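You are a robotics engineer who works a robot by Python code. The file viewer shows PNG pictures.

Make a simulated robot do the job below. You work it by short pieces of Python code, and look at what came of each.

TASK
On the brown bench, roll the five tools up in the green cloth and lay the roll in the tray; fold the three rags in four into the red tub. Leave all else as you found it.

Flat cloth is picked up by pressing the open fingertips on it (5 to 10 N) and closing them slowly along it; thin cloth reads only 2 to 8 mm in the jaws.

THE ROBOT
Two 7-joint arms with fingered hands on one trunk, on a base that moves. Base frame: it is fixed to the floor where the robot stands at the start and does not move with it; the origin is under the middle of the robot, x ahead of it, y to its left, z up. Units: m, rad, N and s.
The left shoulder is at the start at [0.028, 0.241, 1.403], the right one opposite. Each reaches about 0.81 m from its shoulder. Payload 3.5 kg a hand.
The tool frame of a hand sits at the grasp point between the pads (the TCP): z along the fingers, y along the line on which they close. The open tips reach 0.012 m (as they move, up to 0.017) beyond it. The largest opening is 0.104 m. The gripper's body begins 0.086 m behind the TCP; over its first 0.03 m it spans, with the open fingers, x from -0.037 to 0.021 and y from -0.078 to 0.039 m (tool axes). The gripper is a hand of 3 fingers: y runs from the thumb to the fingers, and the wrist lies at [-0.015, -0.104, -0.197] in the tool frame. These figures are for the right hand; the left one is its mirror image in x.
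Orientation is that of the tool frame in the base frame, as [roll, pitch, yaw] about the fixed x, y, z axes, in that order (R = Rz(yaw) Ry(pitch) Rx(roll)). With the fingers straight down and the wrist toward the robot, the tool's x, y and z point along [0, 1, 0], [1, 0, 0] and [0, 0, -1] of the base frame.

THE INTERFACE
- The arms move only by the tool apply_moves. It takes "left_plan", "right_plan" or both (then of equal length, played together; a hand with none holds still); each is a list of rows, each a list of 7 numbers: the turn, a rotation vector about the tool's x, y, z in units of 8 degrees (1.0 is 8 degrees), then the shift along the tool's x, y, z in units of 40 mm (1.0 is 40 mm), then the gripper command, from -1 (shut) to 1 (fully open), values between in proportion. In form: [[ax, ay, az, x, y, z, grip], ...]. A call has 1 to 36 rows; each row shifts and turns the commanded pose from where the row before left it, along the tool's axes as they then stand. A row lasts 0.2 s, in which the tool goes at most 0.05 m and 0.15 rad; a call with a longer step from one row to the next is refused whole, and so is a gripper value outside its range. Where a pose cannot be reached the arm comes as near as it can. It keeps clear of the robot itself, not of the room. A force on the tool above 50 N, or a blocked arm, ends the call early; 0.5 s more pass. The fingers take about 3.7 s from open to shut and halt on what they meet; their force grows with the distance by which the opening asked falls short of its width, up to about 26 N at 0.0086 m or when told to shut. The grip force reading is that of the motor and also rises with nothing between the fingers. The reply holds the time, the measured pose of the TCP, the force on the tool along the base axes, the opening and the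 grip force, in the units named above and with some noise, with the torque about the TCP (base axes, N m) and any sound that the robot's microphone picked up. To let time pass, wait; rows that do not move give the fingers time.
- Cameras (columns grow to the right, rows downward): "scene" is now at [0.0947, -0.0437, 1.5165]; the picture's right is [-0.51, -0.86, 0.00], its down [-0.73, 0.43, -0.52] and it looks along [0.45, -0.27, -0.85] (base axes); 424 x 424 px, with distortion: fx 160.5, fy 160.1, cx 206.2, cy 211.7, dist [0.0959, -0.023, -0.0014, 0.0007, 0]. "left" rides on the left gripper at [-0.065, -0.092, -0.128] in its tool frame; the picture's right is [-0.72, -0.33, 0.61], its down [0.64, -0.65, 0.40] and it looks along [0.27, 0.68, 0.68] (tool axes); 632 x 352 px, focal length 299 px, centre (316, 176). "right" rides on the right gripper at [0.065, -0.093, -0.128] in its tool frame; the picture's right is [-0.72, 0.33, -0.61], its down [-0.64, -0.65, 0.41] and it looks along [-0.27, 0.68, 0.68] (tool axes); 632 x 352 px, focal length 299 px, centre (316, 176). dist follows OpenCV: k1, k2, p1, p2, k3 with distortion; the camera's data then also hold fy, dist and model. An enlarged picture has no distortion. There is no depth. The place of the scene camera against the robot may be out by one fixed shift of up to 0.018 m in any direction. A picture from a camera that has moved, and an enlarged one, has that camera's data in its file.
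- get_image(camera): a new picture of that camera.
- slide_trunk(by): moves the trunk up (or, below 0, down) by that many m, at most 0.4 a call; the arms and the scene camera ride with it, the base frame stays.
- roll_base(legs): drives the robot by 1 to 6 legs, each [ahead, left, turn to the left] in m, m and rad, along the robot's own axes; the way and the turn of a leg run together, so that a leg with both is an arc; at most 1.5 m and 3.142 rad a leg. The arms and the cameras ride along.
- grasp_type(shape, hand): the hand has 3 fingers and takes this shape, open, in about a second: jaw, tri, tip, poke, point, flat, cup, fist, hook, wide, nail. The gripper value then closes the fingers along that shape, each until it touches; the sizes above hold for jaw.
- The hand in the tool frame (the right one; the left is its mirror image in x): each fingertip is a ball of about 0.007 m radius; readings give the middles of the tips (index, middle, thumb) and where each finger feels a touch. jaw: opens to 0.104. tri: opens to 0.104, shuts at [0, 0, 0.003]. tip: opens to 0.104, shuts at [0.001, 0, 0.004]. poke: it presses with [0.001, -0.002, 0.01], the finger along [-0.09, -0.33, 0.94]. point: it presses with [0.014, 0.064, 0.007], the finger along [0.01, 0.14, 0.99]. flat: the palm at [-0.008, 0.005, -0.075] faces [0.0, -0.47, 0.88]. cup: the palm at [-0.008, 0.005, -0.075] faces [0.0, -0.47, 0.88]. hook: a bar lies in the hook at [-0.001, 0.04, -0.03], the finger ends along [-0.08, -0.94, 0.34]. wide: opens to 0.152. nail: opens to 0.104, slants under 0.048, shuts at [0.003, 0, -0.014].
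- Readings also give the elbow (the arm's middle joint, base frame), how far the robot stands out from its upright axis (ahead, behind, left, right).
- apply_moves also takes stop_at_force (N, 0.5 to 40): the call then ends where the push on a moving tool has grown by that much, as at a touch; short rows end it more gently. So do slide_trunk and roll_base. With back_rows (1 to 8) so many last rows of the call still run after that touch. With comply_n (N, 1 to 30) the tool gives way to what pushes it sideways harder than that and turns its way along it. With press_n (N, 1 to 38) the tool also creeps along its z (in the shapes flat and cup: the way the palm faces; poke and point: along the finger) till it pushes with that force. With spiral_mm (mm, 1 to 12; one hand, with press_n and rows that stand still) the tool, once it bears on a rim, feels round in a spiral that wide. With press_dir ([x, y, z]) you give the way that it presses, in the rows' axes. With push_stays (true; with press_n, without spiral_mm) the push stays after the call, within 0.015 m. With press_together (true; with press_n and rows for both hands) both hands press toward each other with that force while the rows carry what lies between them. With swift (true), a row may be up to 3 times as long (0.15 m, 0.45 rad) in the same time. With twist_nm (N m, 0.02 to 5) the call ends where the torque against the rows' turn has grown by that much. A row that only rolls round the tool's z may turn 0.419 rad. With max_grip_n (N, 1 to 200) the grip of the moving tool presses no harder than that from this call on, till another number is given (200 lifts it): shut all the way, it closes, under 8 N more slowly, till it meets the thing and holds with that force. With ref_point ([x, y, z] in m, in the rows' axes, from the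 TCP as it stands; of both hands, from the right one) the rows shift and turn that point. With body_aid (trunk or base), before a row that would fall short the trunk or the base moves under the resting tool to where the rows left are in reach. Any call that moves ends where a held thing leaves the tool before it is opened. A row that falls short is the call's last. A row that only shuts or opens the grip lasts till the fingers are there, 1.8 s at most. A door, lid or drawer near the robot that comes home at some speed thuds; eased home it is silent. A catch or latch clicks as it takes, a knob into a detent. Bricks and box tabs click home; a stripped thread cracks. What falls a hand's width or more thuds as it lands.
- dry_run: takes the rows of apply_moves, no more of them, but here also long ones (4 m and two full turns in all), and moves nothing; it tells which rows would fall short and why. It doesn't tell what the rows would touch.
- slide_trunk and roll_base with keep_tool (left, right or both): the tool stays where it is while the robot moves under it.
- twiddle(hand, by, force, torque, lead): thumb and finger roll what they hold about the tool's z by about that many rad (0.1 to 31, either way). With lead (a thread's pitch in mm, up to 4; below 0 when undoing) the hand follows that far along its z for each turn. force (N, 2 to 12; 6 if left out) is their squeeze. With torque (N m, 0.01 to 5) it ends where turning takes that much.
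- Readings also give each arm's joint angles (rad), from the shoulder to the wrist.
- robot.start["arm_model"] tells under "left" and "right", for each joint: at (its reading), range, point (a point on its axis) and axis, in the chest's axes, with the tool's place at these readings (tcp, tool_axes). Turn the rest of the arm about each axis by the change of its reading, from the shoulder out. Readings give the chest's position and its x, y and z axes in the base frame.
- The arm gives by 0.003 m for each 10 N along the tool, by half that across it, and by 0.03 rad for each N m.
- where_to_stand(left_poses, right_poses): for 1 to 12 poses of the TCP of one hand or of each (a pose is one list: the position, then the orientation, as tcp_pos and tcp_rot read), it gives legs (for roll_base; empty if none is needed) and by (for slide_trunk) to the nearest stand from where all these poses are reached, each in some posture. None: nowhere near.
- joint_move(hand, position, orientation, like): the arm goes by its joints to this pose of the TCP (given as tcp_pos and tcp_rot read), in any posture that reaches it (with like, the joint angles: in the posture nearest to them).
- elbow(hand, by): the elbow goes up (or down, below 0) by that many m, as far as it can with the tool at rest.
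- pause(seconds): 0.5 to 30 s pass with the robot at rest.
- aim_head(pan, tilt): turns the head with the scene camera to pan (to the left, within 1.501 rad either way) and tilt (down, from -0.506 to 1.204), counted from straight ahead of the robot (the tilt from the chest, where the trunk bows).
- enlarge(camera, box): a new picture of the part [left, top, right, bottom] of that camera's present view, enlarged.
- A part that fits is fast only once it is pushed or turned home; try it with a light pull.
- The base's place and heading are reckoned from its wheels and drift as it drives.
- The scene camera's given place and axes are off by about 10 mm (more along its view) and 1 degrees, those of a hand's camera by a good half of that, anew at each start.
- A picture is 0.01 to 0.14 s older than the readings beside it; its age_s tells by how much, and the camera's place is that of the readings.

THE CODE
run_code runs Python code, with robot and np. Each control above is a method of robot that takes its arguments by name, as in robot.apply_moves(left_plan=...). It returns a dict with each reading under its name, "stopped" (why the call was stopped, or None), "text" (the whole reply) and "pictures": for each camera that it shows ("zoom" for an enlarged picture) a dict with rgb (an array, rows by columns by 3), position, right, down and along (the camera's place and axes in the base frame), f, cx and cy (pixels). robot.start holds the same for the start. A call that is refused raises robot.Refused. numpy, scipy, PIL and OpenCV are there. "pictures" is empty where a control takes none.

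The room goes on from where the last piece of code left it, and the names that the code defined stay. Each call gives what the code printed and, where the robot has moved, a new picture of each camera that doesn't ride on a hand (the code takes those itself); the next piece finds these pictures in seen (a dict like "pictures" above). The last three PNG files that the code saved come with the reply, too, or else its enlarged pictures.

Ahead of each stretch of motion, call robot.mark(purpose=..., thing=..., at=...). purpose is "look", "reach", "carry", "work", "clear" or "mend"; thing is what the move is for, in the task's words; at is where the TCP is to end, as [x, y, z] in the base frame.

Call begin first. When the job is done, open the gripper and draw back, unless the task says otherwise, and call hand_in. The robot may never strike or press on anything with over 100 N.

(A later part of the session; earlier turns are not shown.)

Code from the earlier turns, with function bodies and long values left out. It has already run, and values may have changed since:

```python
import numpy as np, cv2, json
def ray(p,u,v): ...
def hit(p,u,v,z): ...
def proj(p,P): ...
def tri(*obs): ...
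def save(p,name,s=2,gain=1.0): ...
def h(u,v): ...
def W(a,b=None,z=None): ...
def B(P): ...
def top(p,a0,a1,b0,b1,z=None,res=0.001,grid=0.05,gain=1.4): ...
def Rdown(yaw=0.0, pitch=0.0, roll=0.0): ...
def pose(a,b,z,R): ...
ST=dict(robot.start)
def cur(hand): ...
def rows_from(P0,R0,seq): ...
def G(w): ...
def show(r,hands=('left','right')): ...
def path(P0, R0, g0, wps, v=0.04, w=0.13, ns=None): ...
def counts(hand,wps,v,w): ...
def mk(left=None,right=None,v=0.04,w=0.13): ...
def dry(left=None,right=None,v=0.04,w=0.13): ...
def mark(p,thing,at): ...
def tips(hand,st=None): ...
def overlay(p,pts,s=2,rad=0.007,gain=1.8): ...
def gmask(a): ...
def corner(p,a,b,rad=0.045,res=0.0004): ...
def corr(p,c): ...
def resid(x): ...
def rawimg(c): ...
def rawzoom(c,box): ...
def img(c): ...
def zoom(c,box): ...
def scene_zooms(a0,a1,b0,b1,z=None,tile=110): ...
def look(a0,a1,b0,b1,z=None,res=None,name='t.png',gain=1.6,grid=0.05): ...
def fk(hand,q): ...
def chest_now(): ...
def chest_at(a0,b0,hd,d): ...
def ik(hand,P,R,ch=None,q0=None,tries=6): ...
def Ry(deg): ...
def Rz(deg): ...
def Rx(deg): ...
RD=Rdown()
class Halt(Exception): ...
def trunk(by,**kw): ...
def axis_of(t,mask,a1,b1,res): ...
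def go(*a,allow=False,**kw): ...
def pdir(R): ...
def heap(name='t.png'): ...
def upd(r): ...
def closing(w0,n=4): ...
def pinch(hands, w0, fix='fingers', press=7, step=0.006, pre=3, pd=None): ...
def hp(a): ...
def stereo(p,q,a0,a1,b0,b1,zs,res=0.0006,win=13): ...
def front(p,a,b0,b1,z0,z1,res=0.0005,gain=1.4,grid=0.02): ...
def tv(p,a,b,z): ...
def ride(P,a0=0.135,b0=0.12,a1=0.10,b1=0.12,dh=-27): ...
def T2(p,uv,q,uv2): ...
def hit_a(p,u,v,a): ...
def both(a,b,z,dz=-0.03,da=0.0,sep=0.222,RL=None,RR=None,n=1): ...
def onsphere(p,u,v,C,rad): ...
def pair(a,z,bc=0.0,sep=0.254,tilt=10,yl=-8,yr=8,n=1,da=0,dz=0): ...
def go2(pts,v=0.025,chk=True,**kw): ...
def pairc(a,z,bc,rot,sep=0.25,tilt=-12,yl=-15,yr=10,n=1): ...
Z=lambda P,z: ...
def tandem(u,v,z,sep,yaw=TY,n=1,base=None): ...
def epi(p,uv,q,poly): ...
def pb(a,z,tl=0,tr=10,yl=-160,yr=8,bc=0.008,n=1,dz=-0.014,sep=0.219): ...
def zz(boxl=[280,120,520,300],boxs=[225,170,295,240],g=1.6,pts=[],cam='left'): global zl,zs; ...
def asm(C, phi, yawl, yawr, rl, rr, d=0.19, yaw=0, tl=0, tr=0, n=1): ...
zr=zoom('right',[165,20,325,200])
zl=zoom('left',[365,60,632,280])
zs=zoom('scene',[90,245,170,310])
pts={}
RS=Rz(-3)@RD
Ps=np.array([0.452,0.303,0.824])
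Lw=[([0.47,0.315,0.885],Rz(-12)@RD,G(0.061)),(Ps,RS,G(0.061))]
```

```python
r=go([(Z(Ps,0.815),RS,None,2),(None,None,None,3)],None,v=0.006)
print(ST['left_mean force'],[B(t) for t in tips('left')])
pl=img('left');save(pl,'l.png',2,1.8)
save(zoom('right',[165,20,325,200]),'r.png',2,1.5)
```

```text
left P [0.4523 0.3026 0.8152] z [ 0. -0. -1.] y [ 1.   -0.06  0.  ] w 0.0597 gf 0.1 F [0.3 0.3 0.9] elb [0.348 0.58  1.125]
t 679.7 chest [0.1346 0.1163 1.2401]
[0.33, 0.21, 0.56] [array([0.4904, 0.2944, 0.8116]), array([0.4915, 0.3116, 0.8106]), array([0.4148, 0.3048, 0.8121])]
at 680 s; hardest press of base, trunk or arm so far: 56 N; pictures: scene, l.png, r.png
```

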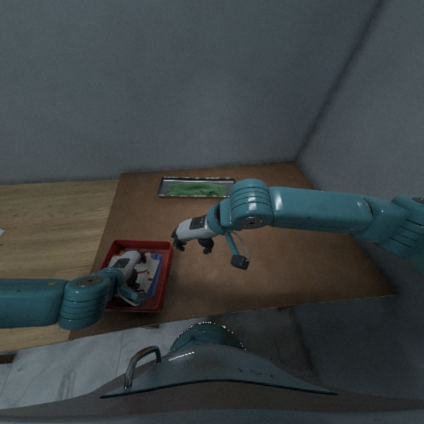

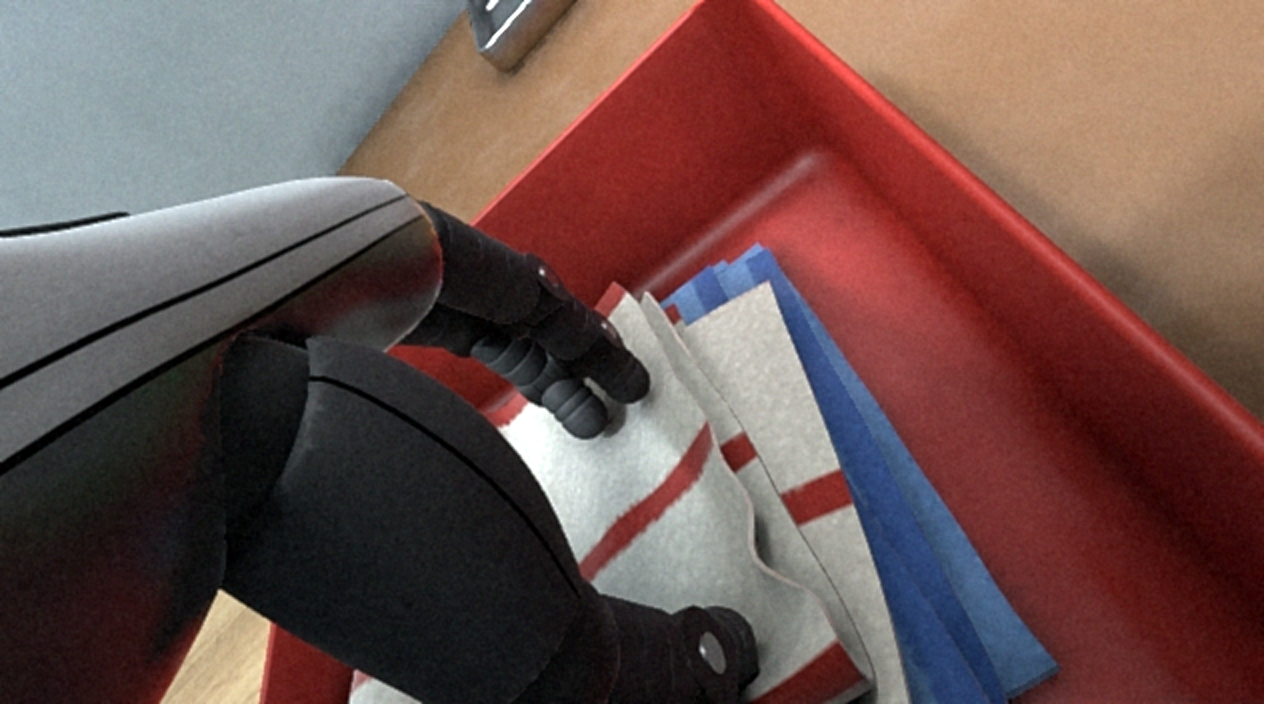

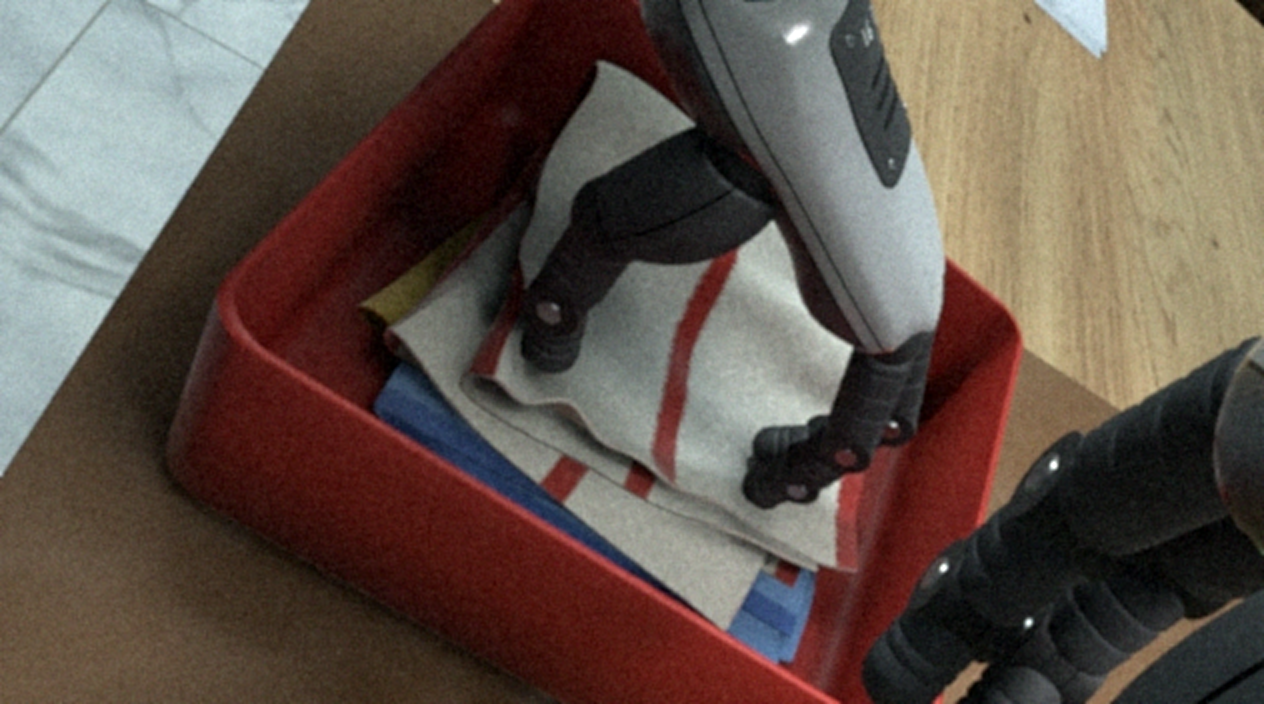

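```python
r=go([(Z(Ps,0.8132),RS,None,1),(Z(Ps,0.8132)+[-0.009,-0.008,0],RS,None,3)],None,v=0.005)
pl=img('left');save(pl,'l.png',2,1.8)
save(zoom('right',[165,20,325,200]),'r.png',2,1.5)
```

```text
left P [0.4431 0.2953 0.8134] z [ 0.    0.01 -1.  ] y [ 1.   -0.05  0.  ] w 0.0597 gf 0.1 F [0.3 0.  0.6] elb [0.35  0.573 1.116]
t 680.8 chest [0.1346 0.1163 1.2401]
at 681 s; hardest press of base, trunk or arm so far: 56 N; pictures: scene, l.png, r.png
```

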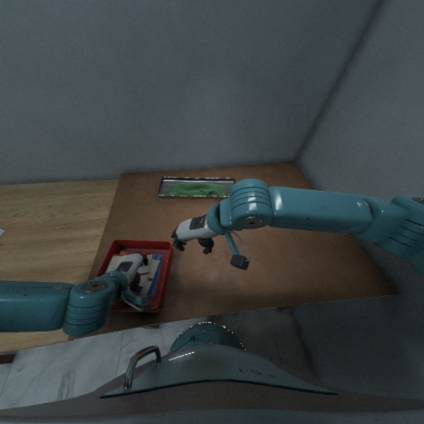

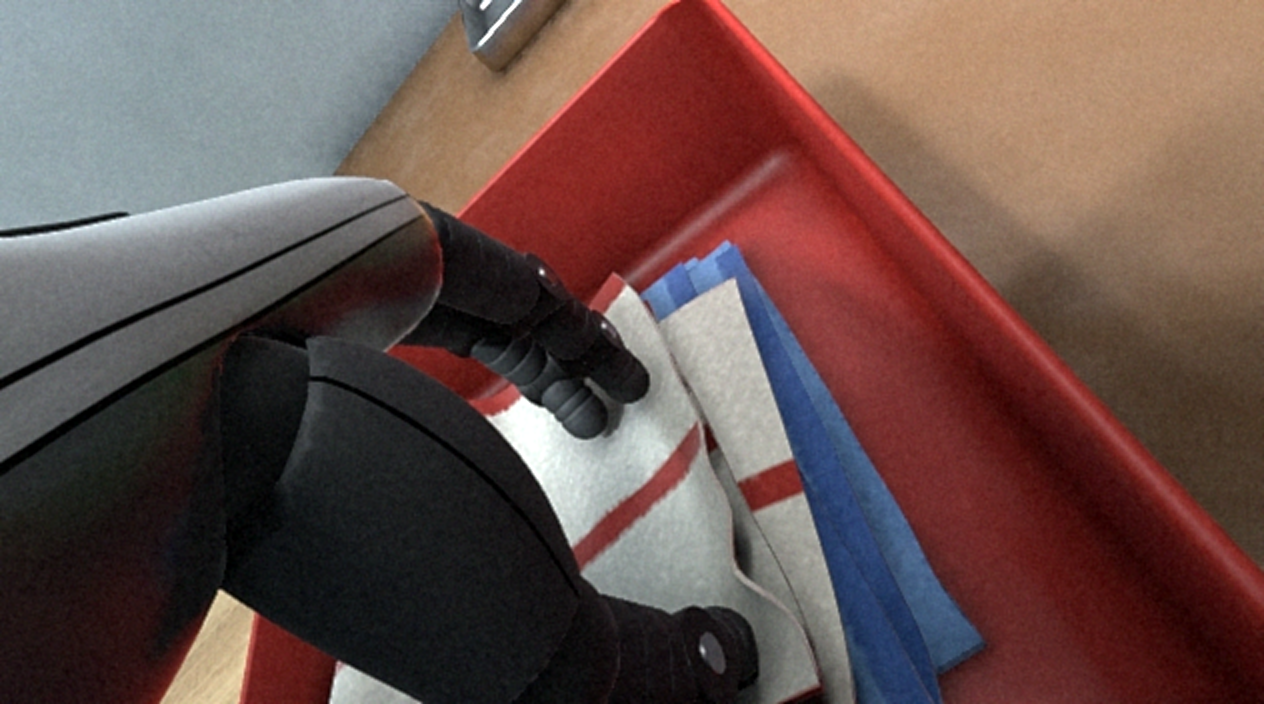

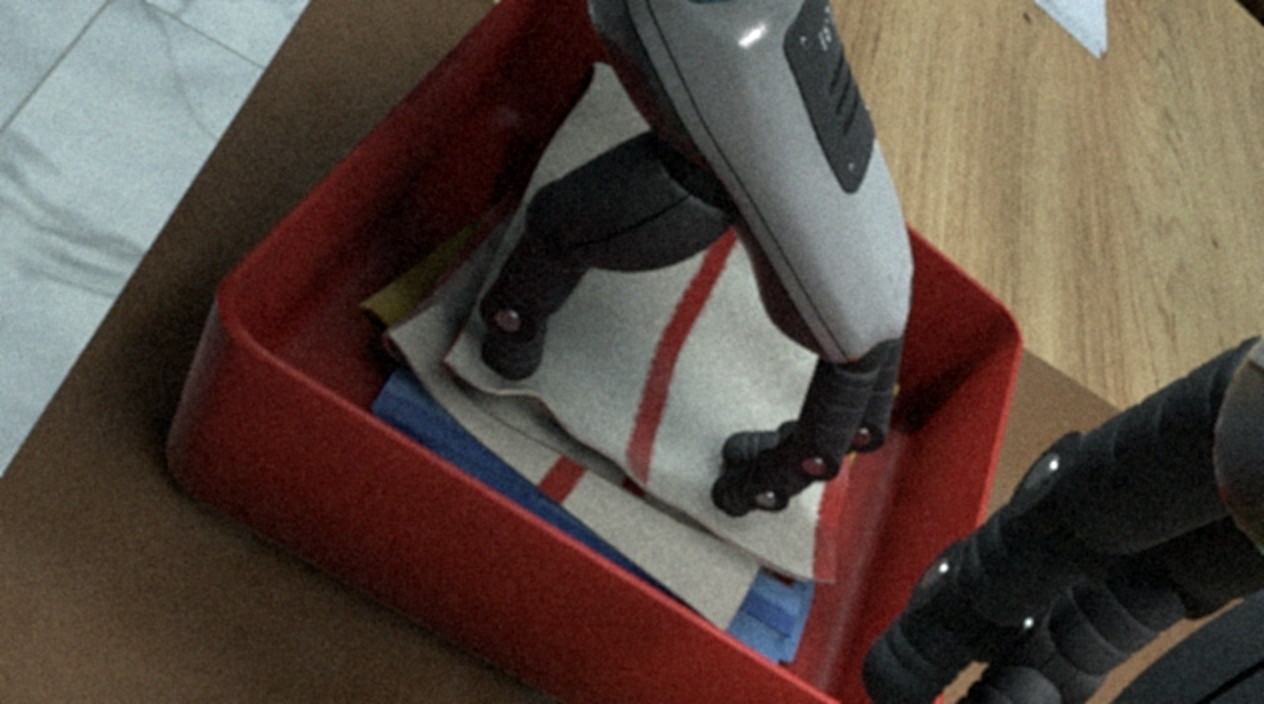

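```python
Pe=Z(Ps,0.812)+[-0.021,-0.018,0]
r=go([(Pe,RS,None,4)],None,v=0.005)
mark('clear','striped rag',[0.50,0.40,0.98])
Lw=[(Z(Pe,0.84),RS,None,2),([0.445,0.31,0.92],RS,G(0.07)),([0.56,0.42,0.99],Rz(-40)@RD,G(0.09))]
if dry(Lw,None,v=0.03):
    go(Lw,None,v=0.03)
    zr=zoom('right',[165,20,325,200]);zs=zoom('scene',[90,245,170,310])
    save(zr,'r.png',2,1.4);save(zs,'s.png',2,1.8)
    ps=look(0.32,0.60,0.18,0.46,z=0.805,gain=1.8)
```

```text
left P [0.431  0.2852 0.8118] z [-0.01  0.   -1.  ] y [ 1.   -0.05 -0.01] w 0.06 gf 0.0 F [0.7 0.6 0.8] elb [0.352 0.567 1.107]
t 681.9 chest [0.1346 0.1162 1.2401]
n 11 left hand would fall short: row 3, 4, 5 (row 3: joint 4 at its end (1 is at the shoulder); short by 0.003 m and 0.0 rad; another posture of the arm reaches the last pose; with body_aid the robot looks for a place from which the rows are in reach)
at 682 s; hardest press of base, trunk or arm so far: 56 N; pictures: scene
```

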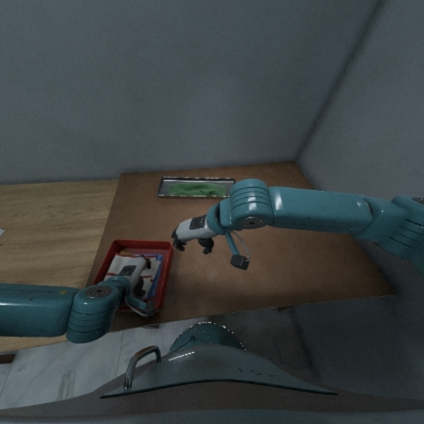

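```python
Lw=[(Z(Pe,0.832),RS,None,2),([0.472,0.305,0.885],Rz(-15)@RD,G(0.065)),([0.57,0.42,0.98],Rz(-50)@RD,G(0.09))]
if dry(Lw,None,v=0.03):
    mark('clear','striped rag',[0.57,0.42,0.98])
    go(Lw,None,v=0.03)
    zr=zoom('right',[165,20,325,200]);zs=zoom('scene',[90,245,170,310])
    save(zr,'r.png',2,1.4);save(zs,'s.png',2,1.8)
    ps=look(0.32,0.60,0.18,0.46,z=0.805,gain=1.8)
```

```text
n 11 every row is in reach
left P [0.5695 0.4206 0.9799] z [-0. -0. -1.] y [ 0.64 -0.77 -0.  ] w 0.0904 gf 0.1 F [0.3 0.  0.2] elb [0.273 0.641 1.231]
t 685.2 chest [0.1344 0.1164 1.2403]
t.png res 0.00028000000000000003 a1 0.6 b1 0.46
at 685 s; hardest press of base, trunk or arm so far: 56 N; pictures: scene, r.png, s.png, t.png
```

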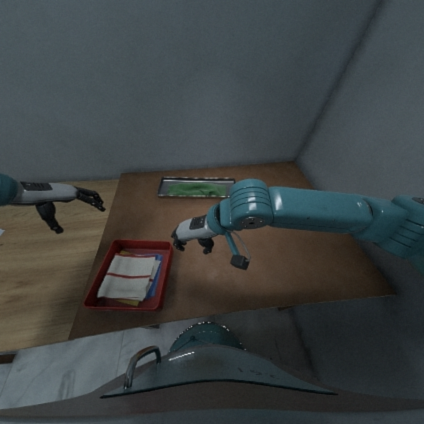

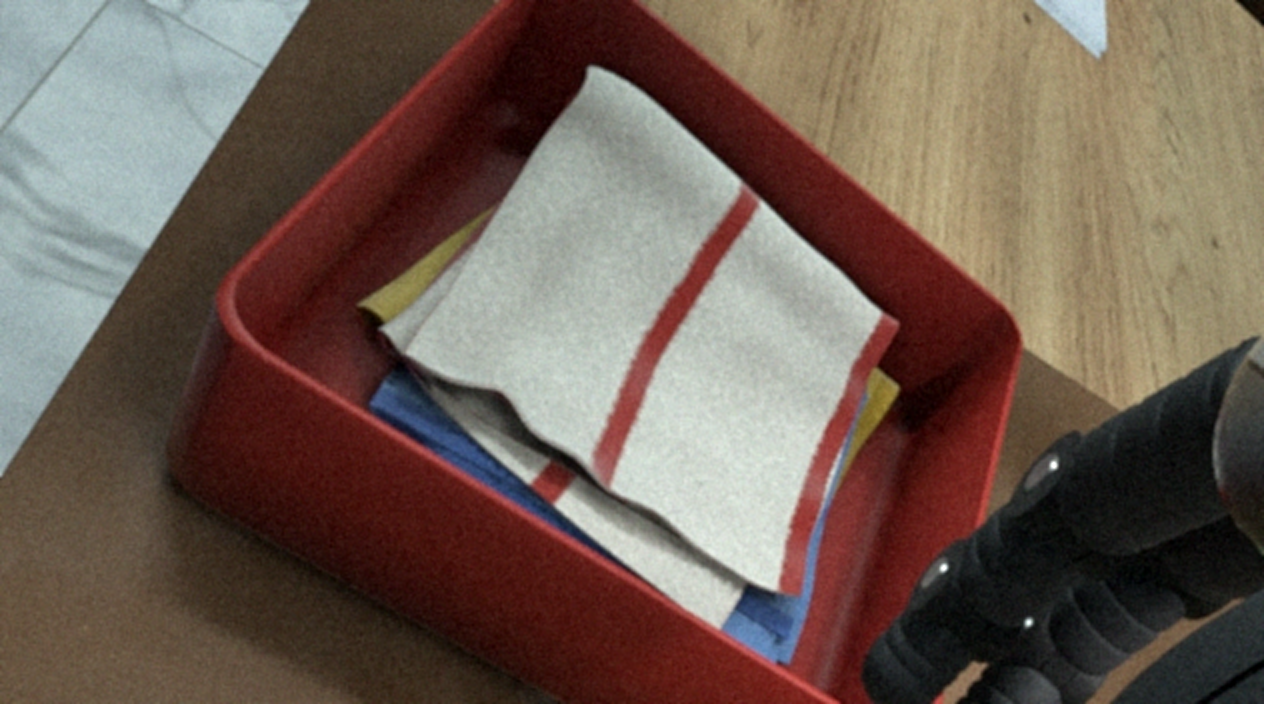

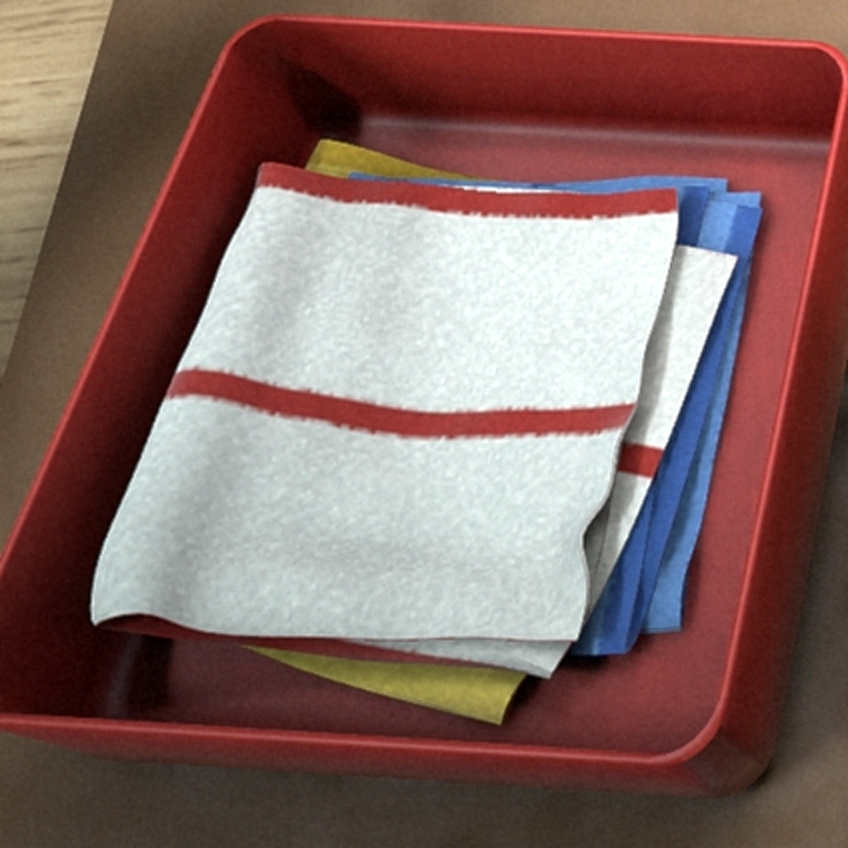

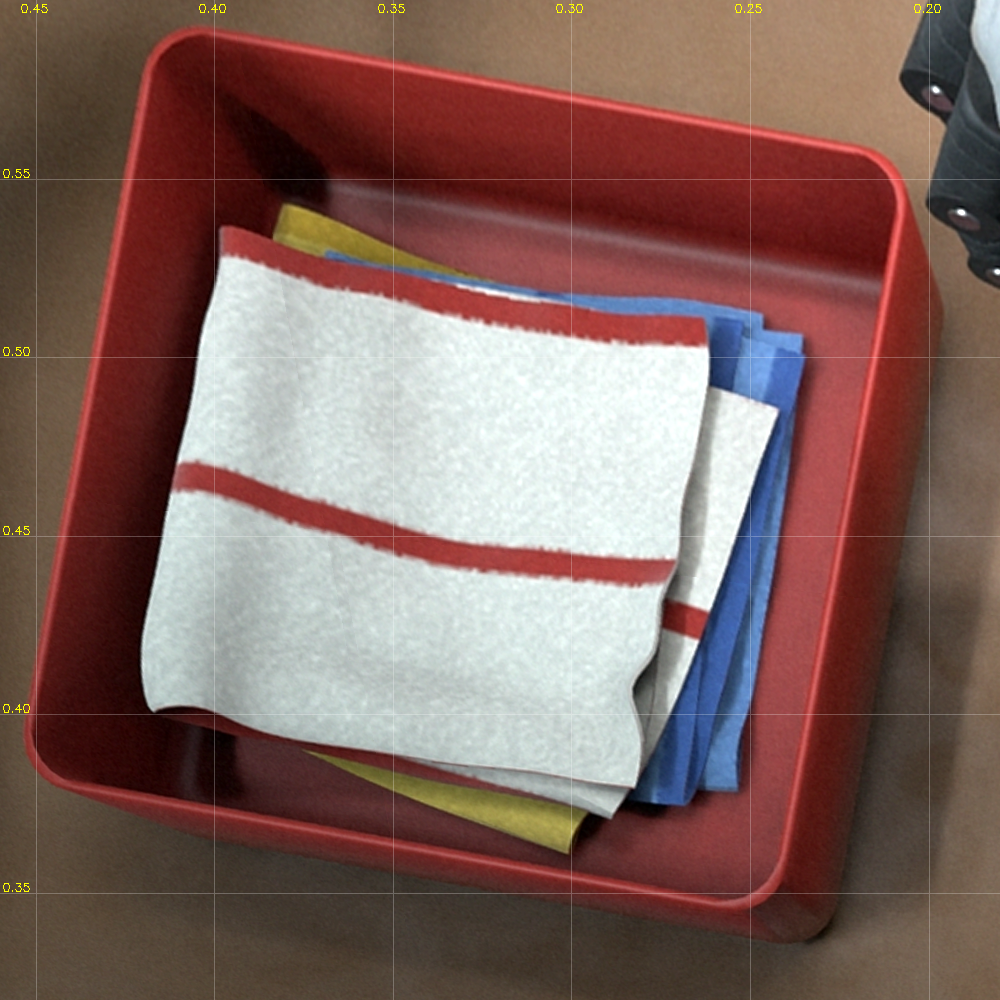

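```python
PL,RL_=cur('left')
Lw=[(PL+[0,0.01,0.02],RL_,1.0)];Rw=[([0.52,-0.14,1.0],Rz(35)@RD,1.0)]
if dry(Lw,Rw,v=0.035):
    mark('clear','hands clear of the bench',[0.52,-0.14,1.0])
    go(Lw,Rw,v=0.035)
save(zoom('scene',[150,165,245,215]),'l.png',2,1.7)
save(zoom('scene',[60,130,410,360]),'s.png',2,1.6)
```

```text
n 8 every row is in reach
left P [0.5691 0.43   0.9993] z [-0. -0. -1.] y [ 0.64 -0.77 -0.  ] w 0.103 gf 0.0 F [-0.  -0.2  0.6] elb [0.267 0.644 1.234]
right P [ 0.5202 -0.1398  1.0005] z [-0.  0. -1.] y [ 0.82  0.58 -0.  ] w 0.0999 gf 0.0 F [-0.5  0.6  0. ] elb [ 0.238 -0.402  1.185]
t 687.3 chest [0.1345 0.1165 1.2406]
at 687 s; hardest press of base, trunk or arm so far: 56 N; pictures: scene, l.png, s.png
```

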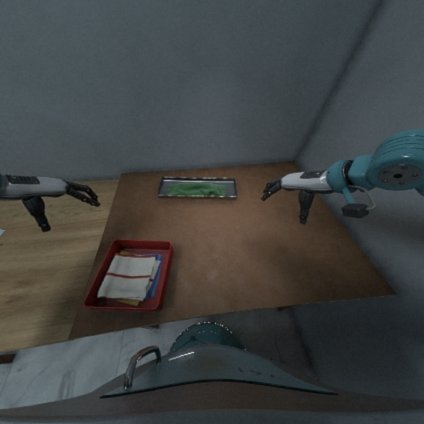

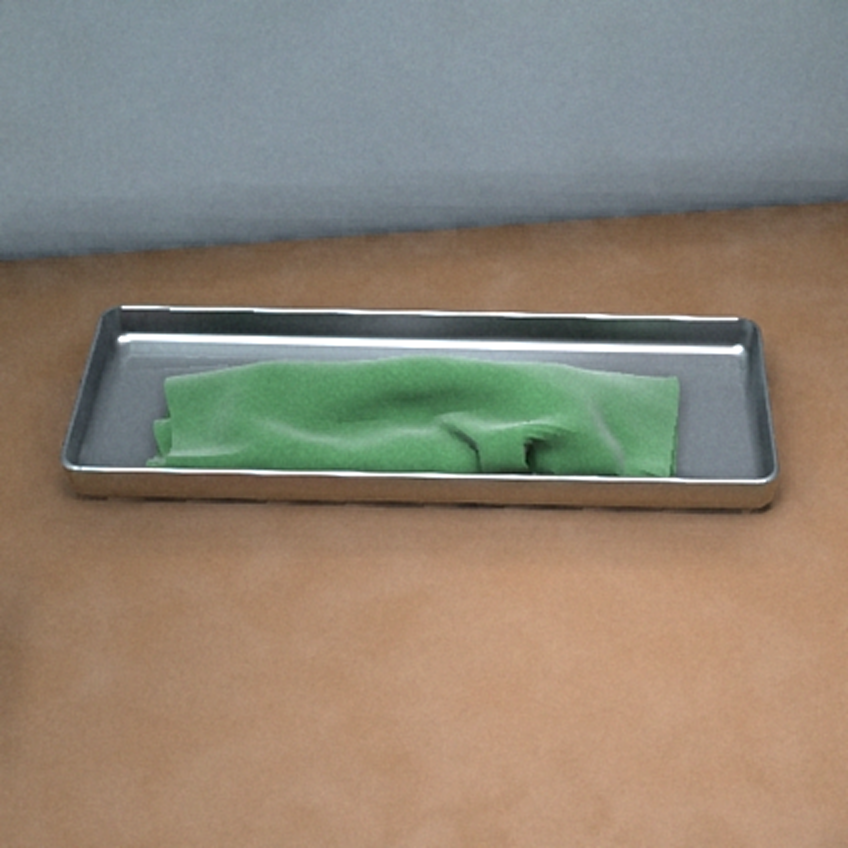

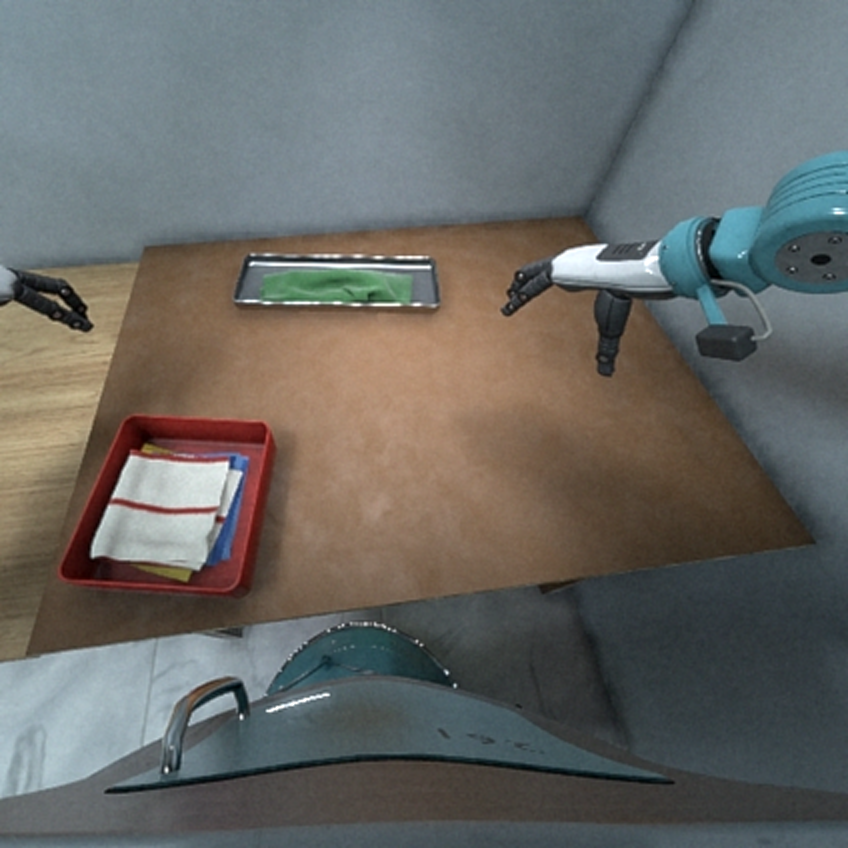

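Request:
hand_in()

```text
Handed in.
```

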